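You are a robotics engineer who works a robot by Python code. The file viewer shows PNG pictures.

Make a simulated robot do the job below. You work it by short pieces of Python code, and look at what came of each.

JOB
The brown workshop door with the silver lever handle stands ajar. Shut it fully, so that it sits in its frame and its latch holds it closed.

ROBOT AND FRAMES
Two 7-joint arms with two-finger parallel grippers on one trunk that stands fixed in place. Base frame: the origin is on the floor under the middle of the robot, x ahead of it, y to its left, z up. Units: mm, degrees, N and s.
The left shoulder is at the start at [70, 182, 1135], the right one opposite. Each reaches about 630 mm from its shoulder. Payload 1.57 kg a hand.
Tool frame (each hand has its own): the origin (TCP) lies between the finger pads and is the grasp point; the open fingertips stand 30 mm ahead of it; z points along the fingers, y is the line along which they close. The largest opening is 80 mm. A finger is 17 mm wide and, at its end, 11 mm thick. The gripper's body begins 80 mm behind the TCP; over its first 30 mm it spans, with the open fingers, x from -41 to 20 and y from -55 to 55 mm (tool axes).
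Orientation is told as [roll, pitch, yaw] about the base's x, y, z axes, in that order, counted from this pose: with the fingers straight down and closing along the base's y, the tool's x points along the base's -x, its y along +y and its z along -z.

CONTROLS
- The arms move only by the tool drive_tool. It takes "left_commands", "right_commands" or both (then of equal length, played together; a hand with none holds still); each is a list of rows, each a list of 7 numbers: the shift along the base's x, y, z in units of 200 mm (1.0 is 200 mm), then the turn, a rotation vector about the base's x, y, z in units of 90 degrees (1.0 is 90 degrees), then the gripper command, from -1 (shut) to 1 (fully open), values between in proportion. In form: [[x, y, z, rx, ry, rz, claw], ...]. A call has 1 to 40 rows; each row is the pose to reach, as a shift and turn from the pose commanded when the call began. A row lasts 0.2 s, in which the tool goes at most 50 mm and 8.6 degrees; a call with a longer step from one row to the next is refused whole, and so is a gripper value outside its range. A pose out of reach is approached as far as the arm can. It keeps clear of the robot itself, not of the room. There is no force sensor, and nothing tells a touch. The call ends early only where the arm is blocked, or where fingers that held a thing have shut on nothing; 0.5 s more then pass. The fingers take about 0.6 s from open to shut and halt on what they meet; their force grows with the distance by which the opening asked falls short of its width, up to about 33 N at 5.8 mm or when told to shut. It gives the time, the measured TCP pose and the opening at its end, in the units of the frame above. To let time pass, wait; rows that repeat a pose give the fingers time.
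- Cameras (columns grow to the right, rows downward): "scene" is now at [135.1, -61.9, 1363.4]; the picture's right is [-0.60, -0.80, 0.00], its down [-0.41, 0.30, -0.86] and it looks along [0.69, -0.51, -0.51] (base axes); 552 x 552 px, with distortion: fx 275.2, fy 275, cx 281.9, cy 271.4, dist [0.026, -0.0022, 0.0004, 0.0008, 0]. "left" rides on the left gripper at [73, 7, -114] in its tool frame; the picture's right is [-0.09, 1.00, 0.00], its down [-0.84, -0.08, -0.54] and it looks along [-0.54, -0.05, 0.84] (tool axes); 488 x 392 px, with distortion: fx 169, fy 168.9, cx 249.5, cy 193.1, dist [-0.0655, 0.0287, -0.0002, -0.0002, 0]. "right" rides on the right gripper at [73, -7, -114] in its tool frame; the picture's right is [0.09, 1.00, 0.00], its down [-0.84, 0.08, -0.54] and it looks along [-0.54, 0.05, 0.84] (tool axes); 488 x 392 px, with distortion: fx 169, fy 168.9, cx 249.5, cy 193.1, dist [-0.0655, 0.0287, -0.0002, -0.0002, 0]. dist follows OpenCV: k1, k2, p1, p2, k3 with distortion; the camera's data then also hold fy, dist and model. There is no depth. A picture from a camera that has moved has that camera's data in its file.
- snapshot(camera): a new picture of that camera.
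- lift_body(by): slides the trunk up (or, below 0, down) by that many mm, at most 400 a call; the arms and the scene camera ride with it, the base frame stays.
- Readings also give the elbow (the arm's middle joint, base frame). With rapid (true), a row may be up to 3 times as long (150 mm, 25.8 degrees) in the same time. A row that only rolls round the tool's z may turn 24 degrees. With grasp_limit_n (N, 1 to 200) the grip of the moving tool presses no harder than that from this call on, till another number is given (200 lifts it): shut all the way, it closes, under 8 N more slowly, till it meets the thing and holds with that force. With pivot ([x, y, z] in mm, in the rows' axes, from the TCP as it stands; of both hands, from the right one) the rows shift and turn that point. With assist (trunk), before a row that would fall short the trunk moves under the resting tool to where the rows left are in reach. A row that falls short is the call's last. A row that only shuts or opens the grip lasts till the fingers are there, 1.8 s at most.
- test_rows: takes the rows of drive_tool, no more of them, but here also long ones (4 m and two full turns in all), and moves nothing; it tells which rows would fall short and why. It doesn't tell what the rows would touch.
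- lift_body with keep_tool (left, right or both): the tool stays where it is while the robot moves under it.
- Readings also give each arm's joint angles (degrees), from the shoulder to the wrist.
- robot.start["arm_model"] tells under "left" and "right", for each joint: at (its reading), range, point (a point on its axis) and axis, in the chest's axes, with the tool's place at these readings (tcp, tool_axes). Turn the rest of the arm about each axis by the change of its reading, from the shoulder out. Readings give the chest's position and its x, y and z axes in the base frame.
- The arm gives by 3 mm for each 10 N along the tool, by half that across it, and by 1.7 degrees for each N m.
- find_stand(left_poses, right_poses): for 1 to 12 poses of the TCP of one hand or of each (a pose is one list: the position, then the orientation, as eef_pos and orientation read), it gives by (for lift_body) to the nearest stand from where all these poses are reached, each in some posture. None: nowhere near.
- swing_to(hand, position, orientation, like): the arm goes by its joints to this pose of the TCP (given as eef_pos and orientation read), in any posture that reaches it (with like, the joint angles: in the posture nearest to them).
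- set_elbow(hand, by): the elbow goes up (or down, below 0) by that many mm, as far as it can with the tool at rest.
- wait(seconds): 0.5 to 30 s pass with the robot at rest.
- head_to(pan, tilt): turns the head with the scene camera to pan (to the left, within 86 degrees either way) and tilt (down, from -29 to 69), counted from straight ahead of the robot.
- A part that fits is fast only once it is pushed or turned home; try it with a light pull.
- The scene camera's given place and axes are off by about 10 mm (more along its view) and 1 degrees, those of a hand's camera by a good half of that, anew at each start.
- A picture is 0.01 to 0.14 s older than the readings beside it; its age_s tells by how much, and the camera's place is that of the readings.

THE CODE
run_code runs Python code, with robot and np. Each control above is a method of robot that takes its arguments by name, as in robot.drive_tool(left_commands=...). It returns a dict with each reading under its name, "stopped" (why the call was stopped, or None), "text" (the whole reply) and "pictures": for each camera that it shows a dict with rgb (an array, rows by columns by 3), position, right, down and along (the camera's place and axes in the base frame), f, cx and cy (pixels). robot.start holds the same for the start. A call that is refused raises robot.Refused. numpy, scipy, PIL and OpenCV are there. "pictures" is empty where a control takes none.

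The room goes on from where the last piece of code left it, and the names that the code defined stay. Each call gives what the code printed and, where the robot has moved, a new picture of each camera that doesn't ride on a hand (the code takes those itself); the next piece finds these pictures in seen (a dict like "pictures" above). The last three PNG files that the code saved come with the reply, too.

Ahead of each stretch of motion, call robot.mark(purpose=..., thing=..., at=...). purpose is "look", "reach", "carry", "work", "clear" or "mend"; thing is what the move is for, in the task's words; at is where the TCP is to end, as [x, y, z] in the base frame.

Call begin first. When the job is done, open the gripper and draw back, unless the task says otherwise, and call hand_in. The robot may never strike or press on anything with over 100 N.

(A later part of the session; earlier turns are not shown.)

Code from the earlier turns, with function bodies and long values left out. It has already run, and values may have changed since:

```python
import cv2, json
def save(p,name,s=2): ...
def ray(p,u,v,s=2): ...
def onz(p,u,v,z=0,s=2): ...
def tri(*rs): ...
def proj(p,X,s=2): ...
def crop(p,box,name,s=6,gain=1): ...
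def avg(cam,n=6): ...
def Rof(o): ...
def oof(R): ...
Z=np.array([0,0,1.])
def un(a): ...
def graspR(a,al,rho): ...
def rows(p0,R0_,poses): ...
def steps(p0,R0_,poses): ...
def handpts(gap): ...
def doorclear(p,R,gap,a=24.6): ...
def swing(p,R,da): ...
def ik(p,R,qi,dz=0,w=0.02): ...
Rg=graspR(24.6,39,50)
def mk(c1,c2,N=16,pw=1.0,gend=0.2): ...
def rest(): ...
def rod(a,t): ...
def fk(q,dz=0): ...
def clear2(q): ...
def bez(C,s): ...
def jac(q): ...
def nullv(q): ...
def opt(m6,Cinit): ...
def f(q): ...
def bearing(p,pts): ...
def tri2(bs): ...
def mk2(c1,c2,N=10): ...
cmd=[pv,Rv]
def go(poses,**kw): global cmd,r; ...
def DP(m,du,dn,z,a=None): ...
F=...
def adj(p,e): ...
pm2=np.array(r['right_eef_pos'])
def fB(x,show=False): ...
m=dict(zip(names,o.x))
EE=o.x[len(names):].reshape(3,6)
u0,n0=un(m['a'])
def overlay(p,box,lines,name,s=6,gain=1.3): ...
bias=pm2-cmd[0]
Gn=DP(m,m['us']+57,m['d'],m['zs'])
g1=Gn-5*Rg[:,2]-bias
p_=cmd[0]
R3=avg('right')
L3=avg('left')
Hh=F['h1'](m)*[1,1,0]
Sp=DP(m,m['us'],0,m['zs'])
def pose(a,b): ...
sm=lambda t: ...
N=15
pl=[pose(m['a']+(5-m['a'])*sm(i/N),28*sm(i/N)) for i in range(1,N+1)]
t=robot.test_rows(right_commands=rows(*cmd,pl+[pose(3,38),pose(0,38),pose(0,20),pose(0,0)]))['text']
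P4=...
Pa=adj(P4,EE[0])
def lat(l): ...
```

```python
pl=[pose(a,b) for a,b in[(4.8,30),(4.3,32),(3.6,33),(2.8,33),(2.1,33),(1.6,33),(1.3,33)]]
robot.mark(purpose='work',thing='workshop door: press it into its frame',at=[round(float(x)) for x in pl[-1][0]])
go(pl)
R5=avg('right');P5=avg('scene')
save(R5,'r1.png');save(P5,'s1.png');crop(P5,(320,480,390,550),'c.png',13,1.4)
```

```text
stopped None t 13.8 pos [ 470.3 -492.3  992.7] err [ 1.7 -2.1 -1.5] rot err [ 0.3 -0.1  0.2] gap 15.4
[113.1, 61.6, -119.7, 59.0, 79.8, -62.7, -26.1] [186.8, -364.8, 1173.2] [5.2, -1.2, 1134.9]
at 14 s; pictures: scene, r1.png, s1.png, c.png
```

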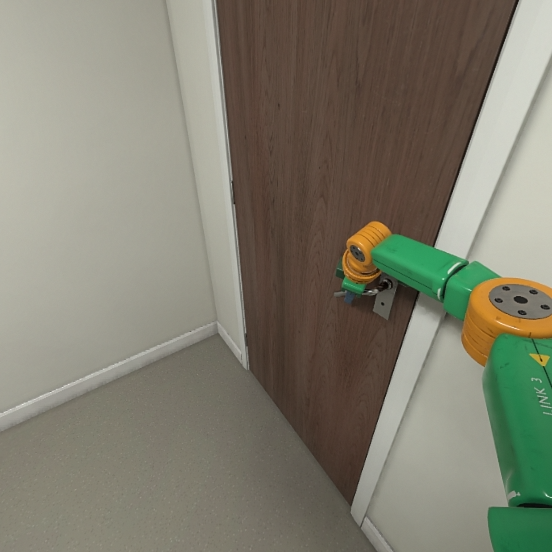

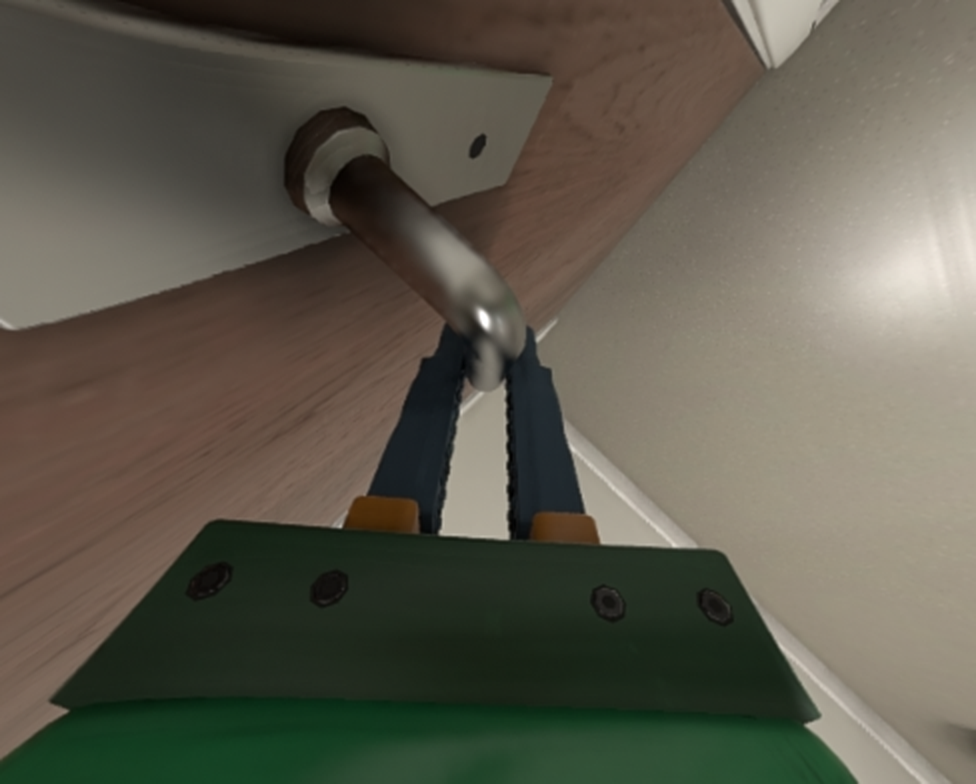

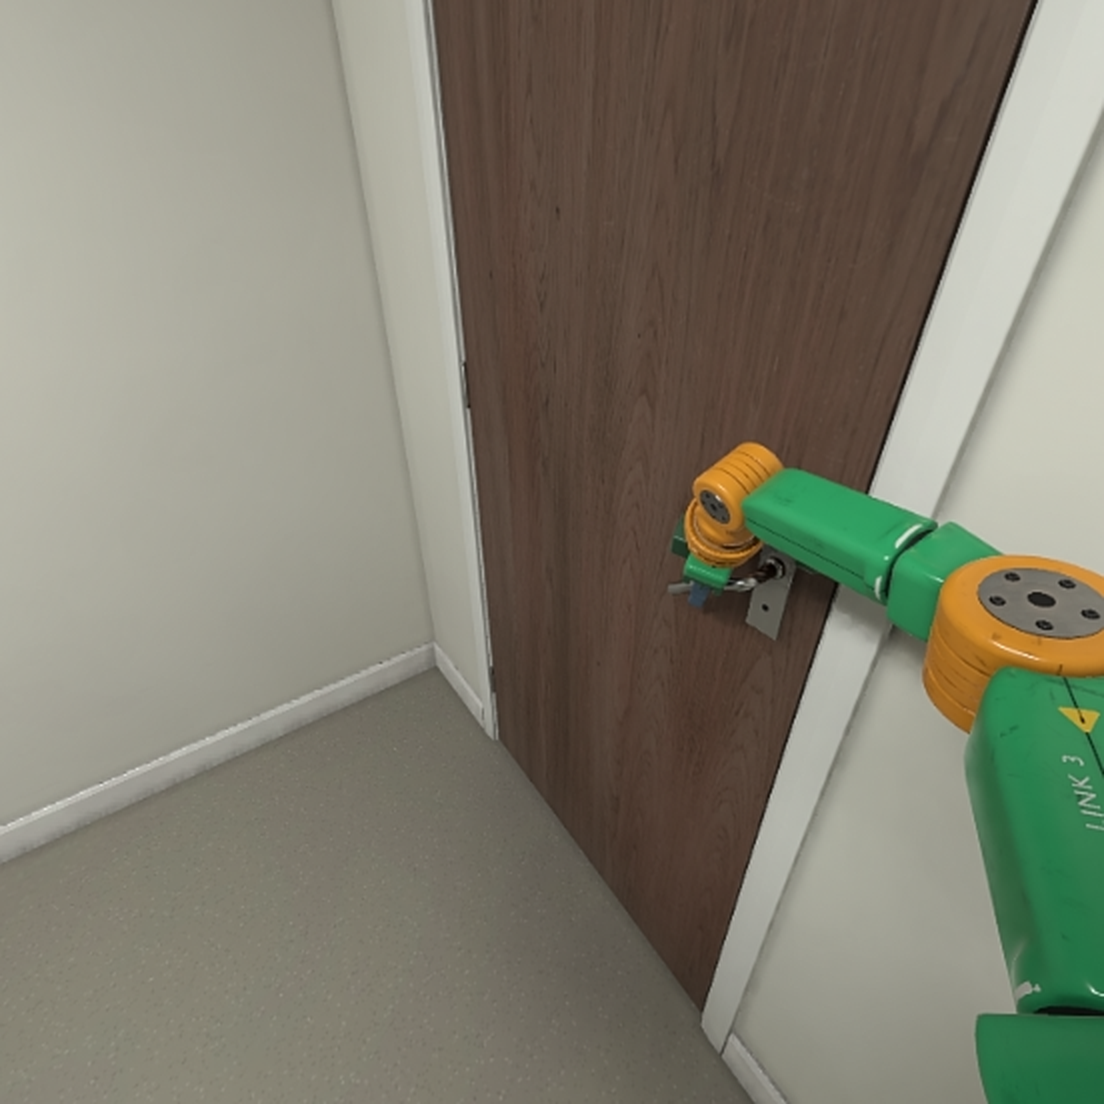

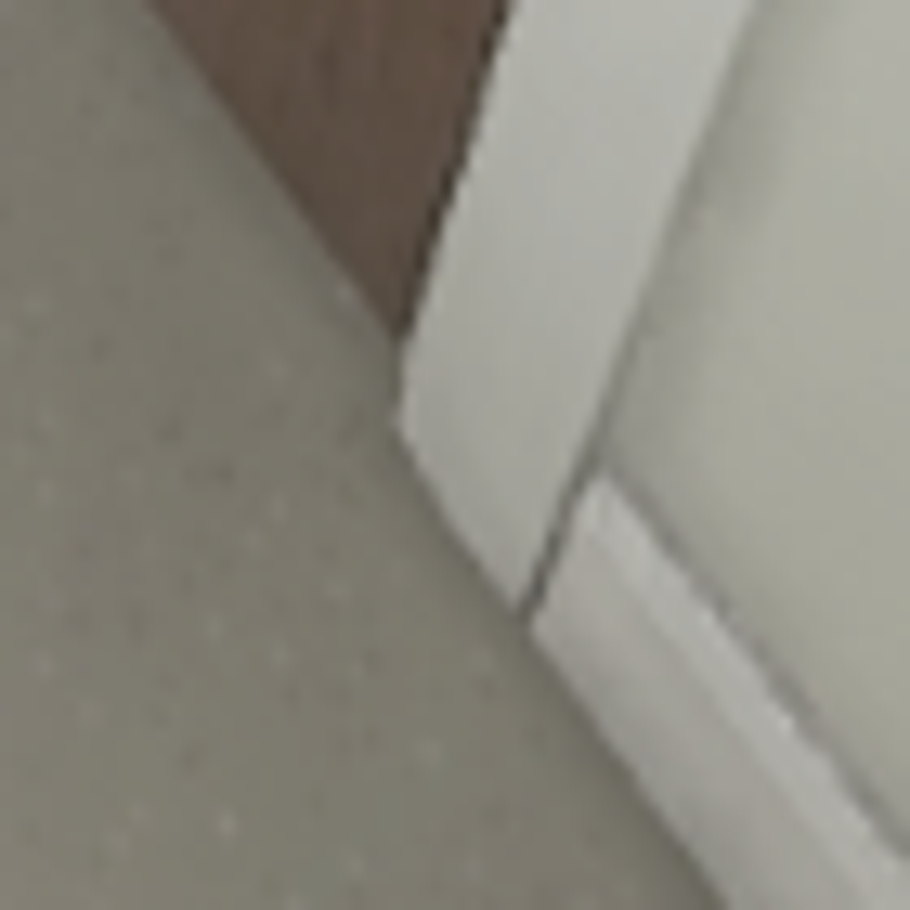

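```python
def shift(A,B,box):
    g=lambda p:cv2.GaussianBlur(cv2.cvtColor(p['rgb'],cv2.COLOR_RGB2GRAY).astype(np.float32),(0,0),0.7)
    a,b=g(A),g(B);x0,y0,x1,y1=box
    W=np.array([[1,0,x0],[0,1,y0]],np.float32)
    c,W=cv2.findTransformECC(a[y0:y1,x0:x1],b,W,cv2.MOTION_TRANSLATION,(3,100,1e-6),None,1)
    return np.round(W[:,2].astype(float)-[x0,y0],2).tolist(),round(c,3)
def report(A,B):
    print('wood',shift(A,B,(390,30,460,130)),'plate',shift(A,B,(368,299,396,324)),'casing top',shift(A,B,(505,60,545,100)),'casing foot',shift(A,B,(354,505,385,545)))
Pa=adj(P5,EE[0]);A_,B_=onz(Pa,701,1012,8),onz(Pa,500,742,8);print(A_,B_,np.degrees(np.arctan2(A_[1]-B_[1],B_[0]-A_[0])))
print('px per 0.5deg',proj(Pa,DP(m,100,0,1330,.8),1)-proj(Pa,DP(m,100,0,1330,1.3),1),proj(Pa,DP(m,100,0,1330,.8),1),proj(Pa,DP(m,64,0,950,.8),1)-proj(Pa,DP(m,64,0,950,1.3),1))
pl=[pose(1.05,33),pose(.8,33)]
robot.mark(purpose='work',thing='workshop door: press it into its frame',at=[round(float(x)) for x in pl[-1][0]])
go(pl)
R6=avg('right');P6=avg('scene');report(P5,P6);print('collar',shift(R5,R6,(135,45,205,120)))
save(R6,'r1.png');crop(P6,(320,480,390,550),'c.png',13,1.4)
```

```text
[ 366.8 -556.6    8. ] [1138.8 -559.     8. ] 0.17709309809564078
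px per 0.5deg [[ 2.2 -0.1]] [[411.1 118. ]] [[ 1.8 -1. ]]
stopped None t 14.5 pos [ 471.6 -494.1  993.4] err [ 3.6  2.2 -0.8] rot err [ 0.2 -0.3 -0. ] gap 15.4
[112.6, 61.8, -119.4, 57.9, 80.1, -62.0, -27.3] [185.4, -364.9, 1168.6] [4.2, 2.1, 1134.9]
wood ([1.77, 1.04], 0.983) plate ([1.13, -0.24], 0.996) casing top ([1.15, 0.73], 1.0) casing foot ([0.07, 0.13], 0.999)
collar ([0.56, -0.39], 0.998)
at 15 s; pictures: scene, r1.png, c.png
```

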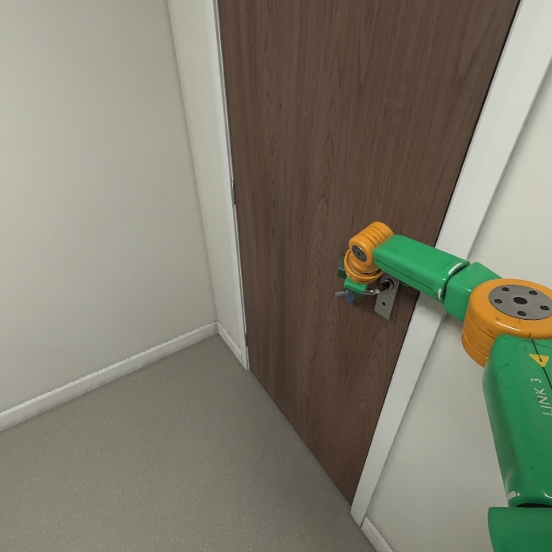

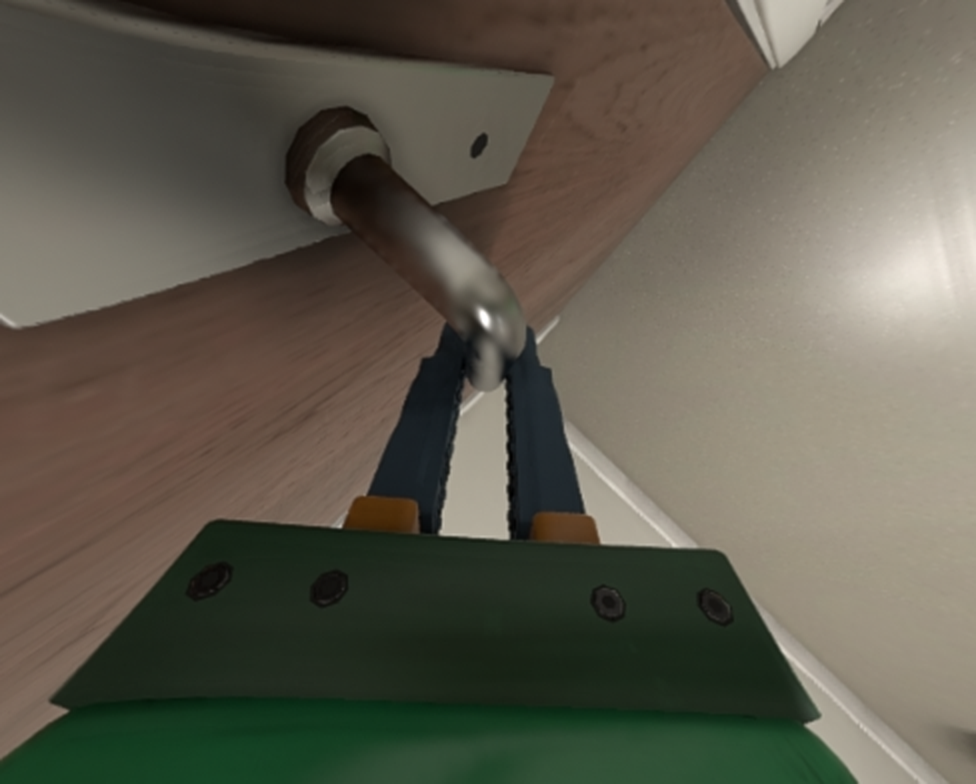

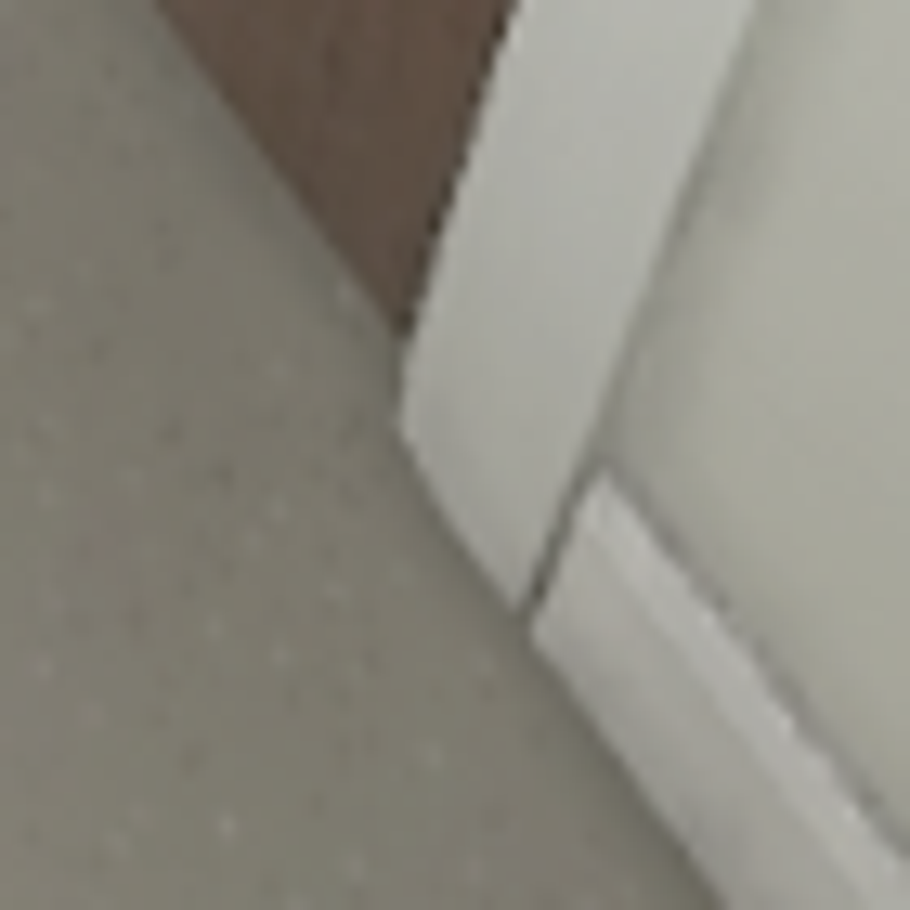

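```python
pl=[pose(.6,b) for b in(31,26,19,12,6,2,0)]
robot.mark(purpose='work',thing='lever handle: let it up so the latch engages',at=[round(float(x)) for x in pl[-1][0]])
go(pl)
R7=avg('right');P7=avg('scene');save(R7,'r1.png');save(P7,'s1.png')
def report(A,B):
    for k,b in dict(wood=(390,30,460,130),casing_top=(505,60,545,100),casing_foot=(354,505,385,545),door_foot=(325,470,352,508)).items():
        try: print(k,shift(A,B,b))
        except Exception as e: print(k,'n/a')
report(P6,P7)
```

```text
stopped None t 16.3 pos [ 476.5 -494.2 1025.1] err [1.9 4.7 2.4] rot err [-0.3  0.2  0.1] gap 15.4
[112.6, 86.1, -116.5, 89.2, 45.3, -38.0, 8.0] [108.4, -399.9, 1141.7] [6.4, 3.6, 1133.6]
wood ([1.16, 0.65], 0.986)
casing_top ([1.43, 0.39], 0.999)
casing_foot ([-0.15, 0.03], 0.998)
door_foot ([-0.2, 0.06], 0.999)
at 16 s; pictures: scene, r1.png, s1.png
```

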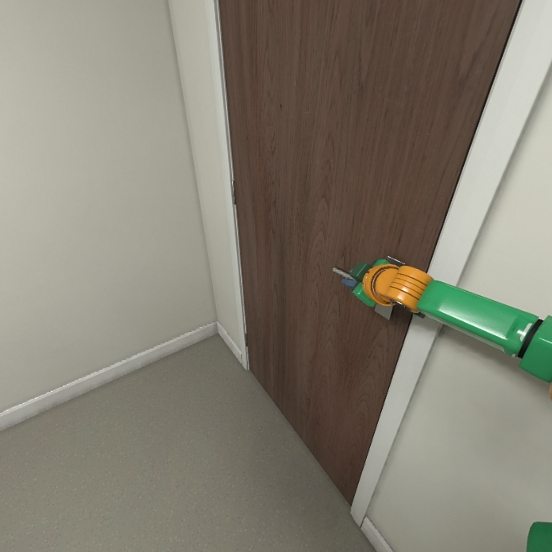

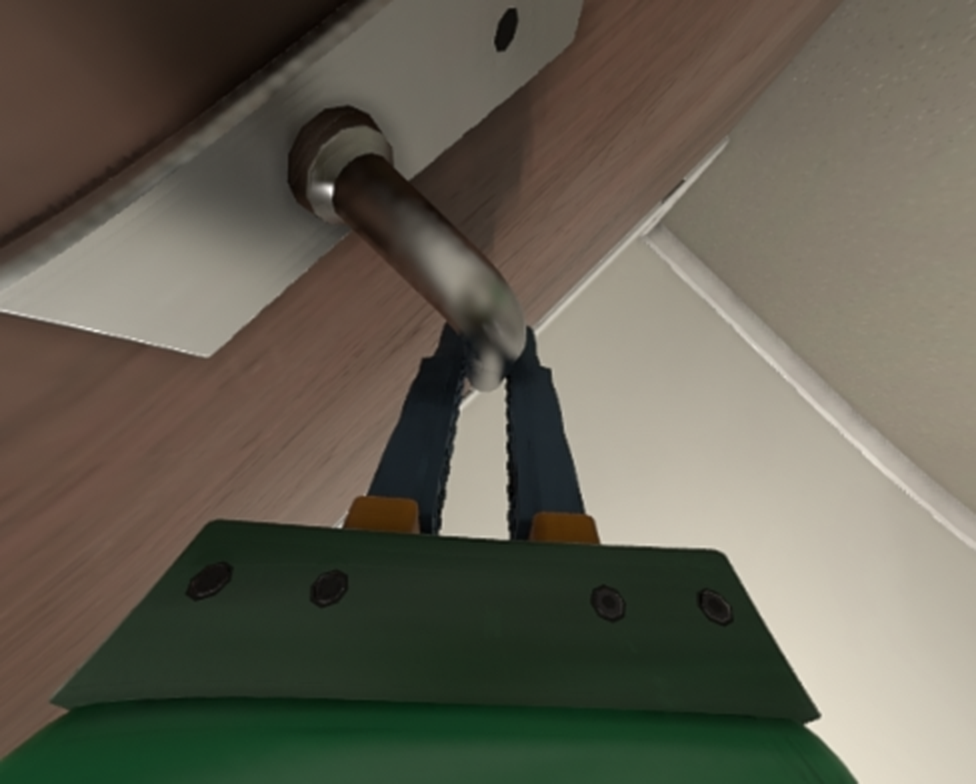

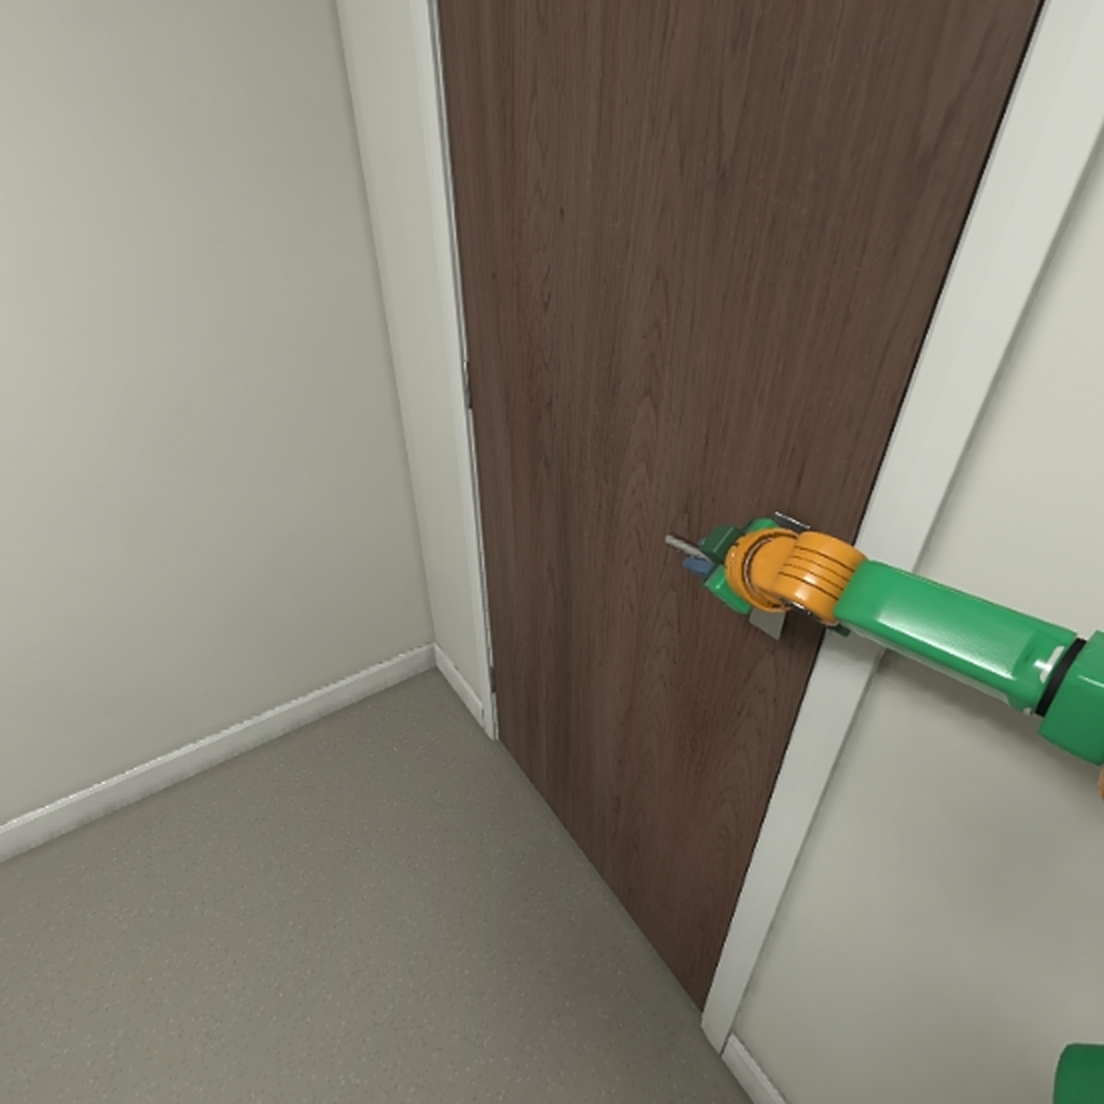

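```python
pl=[pose(a,0) for a in(1.1,1.55,1.85)]
robot.mark(purpose='work',thing='workshop door: light pull to check that the latch holds',at=[round(float(x)) for x in pl[-1][0]])
go(pl)
R8=avg('right');P8=avg('scene');save(R8,'r1.png');report(P7,P8);print('collar',shift(R7,R8,(135,45,205,120)))
```

```text
stopped None t 17.4 pos [ 477.3 -492.7 1021.9] err [ 1.1 -9.  -0.8] rot err [-0.2  0.3  0.3] gap 15.4
[112.1, 85.0, -115.9, 92.1, 41.8, -41.7, 12.8] [111.0, -396.2, 1139.2] [4.4, -5.9, 1135.0]
wood n/a
casing_top ([-8.06, 3.35], 0.999)
casing_foot ([-0.29, -0.47], 0.995)
door_foot ([-0.42, -0.1], 0.999)
collar ([-3.88, 2.39], 0.987)
at 17 s; pictures: scene, r1.png
```

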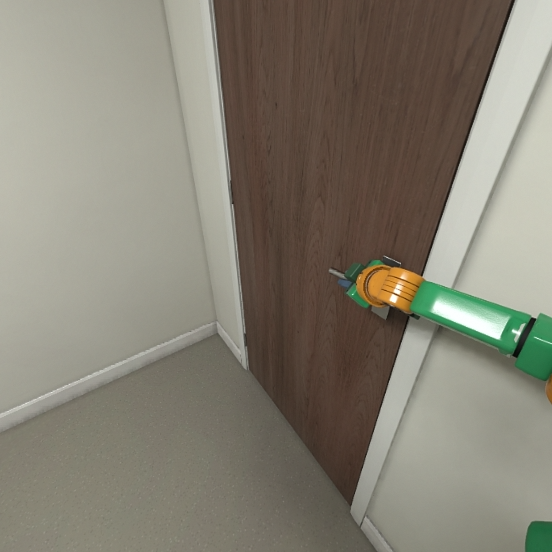

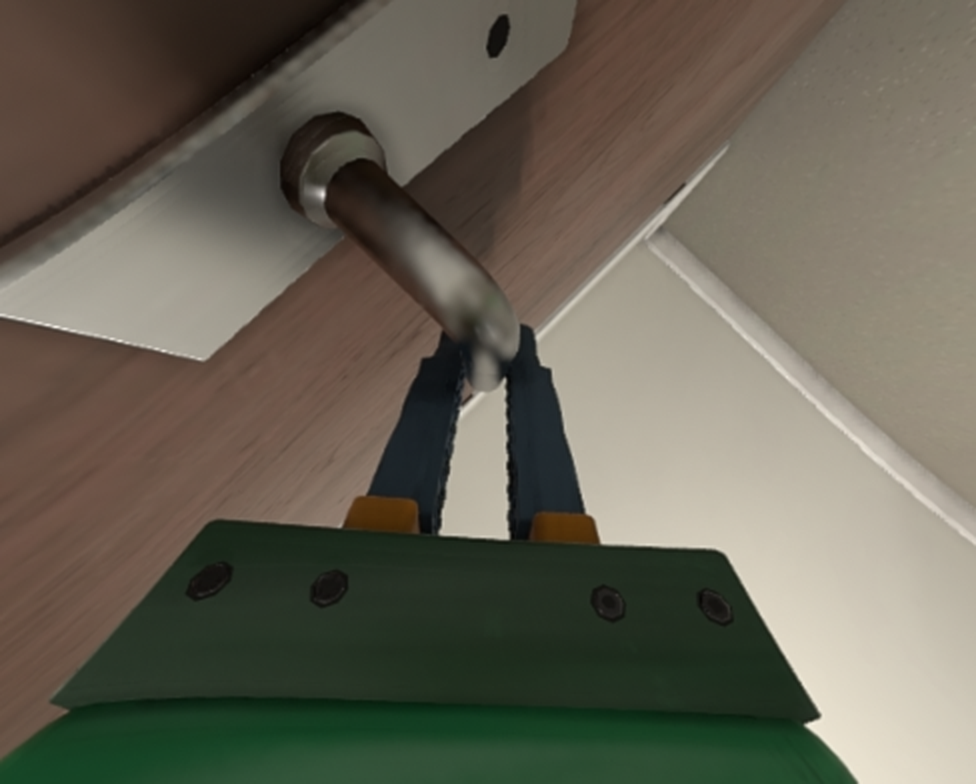

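```python
pn,Rn,_=pose(1.15,0)
end=pn+[-65,115,85]
C_=[pn,pn+[-25,32,38],pn+[-50,62,70],end]
pl=[(pn,Rn,-1),(pn,Rn,0.1)]+[(bez(C_,s),Rn,g) for s,g in[(.1,.1),(.3,.1),(.52,.3),(.74,.7),(.91,1),(1,1)]]
t=robot.test_rows(right_commands=rows(*cmd,pl))['text'];print(t,steps(*cmd,pl))
print([round((handpts(40*(g+1))@R.T+p)[:,1].min()) for p,R,g in pl])
if 'every row' in t:
    robot.mark(purpose='clear',thing='silver lever handle of the workshop door',at=[round(float(x)) for x in end])
    go(pl)
    R9=avg('right');P9=avg('scene');save(R9,'r1.png');save(P9,'s1.png');report(P6,P9)
```

```text
every row is in reach [(8.5, 0.7), (0.0, 0.0), (16.5, 0.0), (32.2, 0.0), (34.4, 0.0), (34.2, 0.0), (27.2, 0.0), (15.1, 0.0)]
[-522, -534, -525, -505, -485, -465, -447, -433]
stopped None t 20.3 pos [ 412.2 -378.3 1106.3] err [ 1.9 -1.1 -1.4] rot err [ 0.1  0.  -0.1] gap 80.0
[121.8, 90.0, -99.1, 129.5, 48.6, -82.0, 18.0] [90.7, -398.5, 1143.3] [1.3, -0.9, 1134.4]
wood n/a
casing_top ([-8.91, 8.5], 0.999)
casing_foot ([-0.24, -0.15], 0.997)
door_foot ([-0.32, 0.46], 0.999)
at 20 s; pictures: scene, r1.png, s1.png
```

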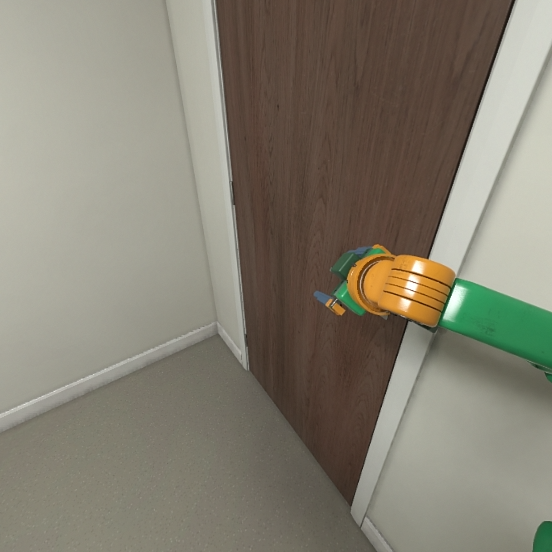

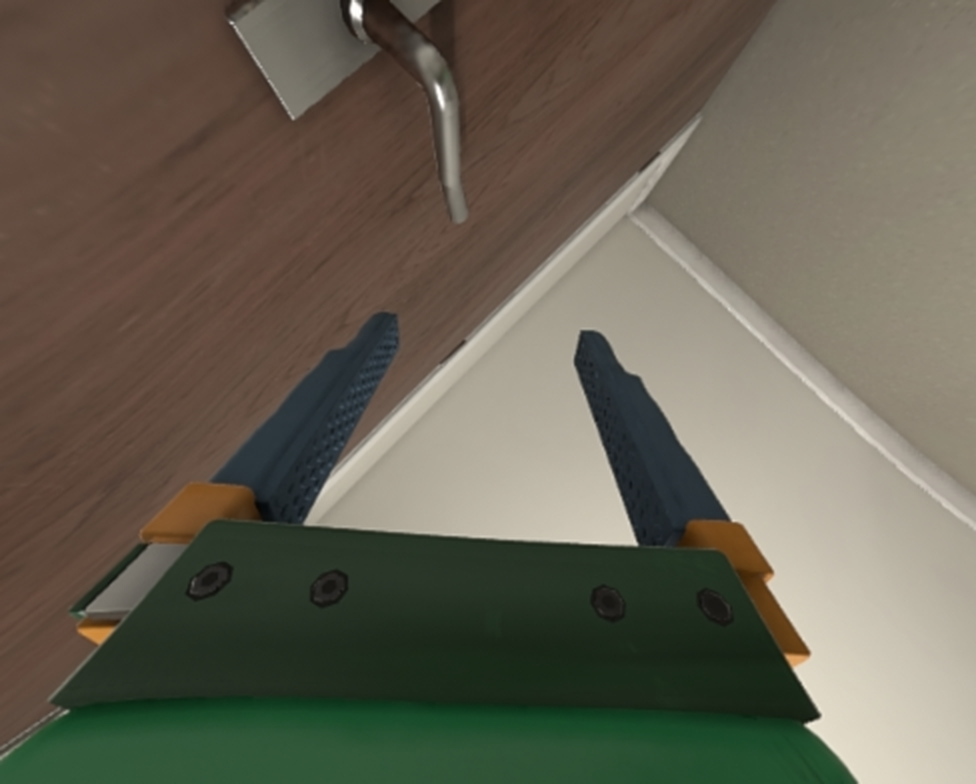

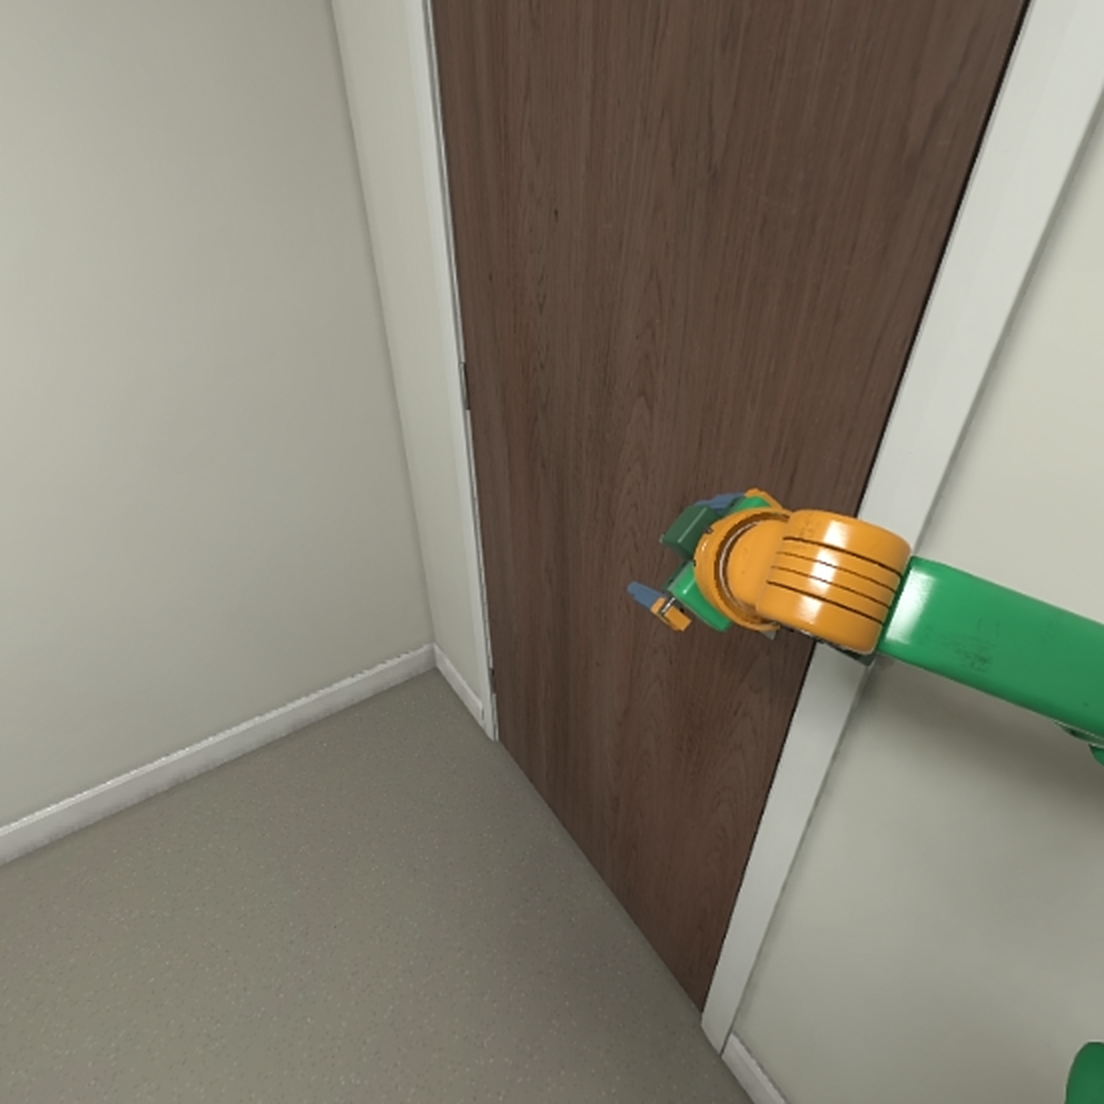

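Request:
hand_in()

```text
Handed in.
```

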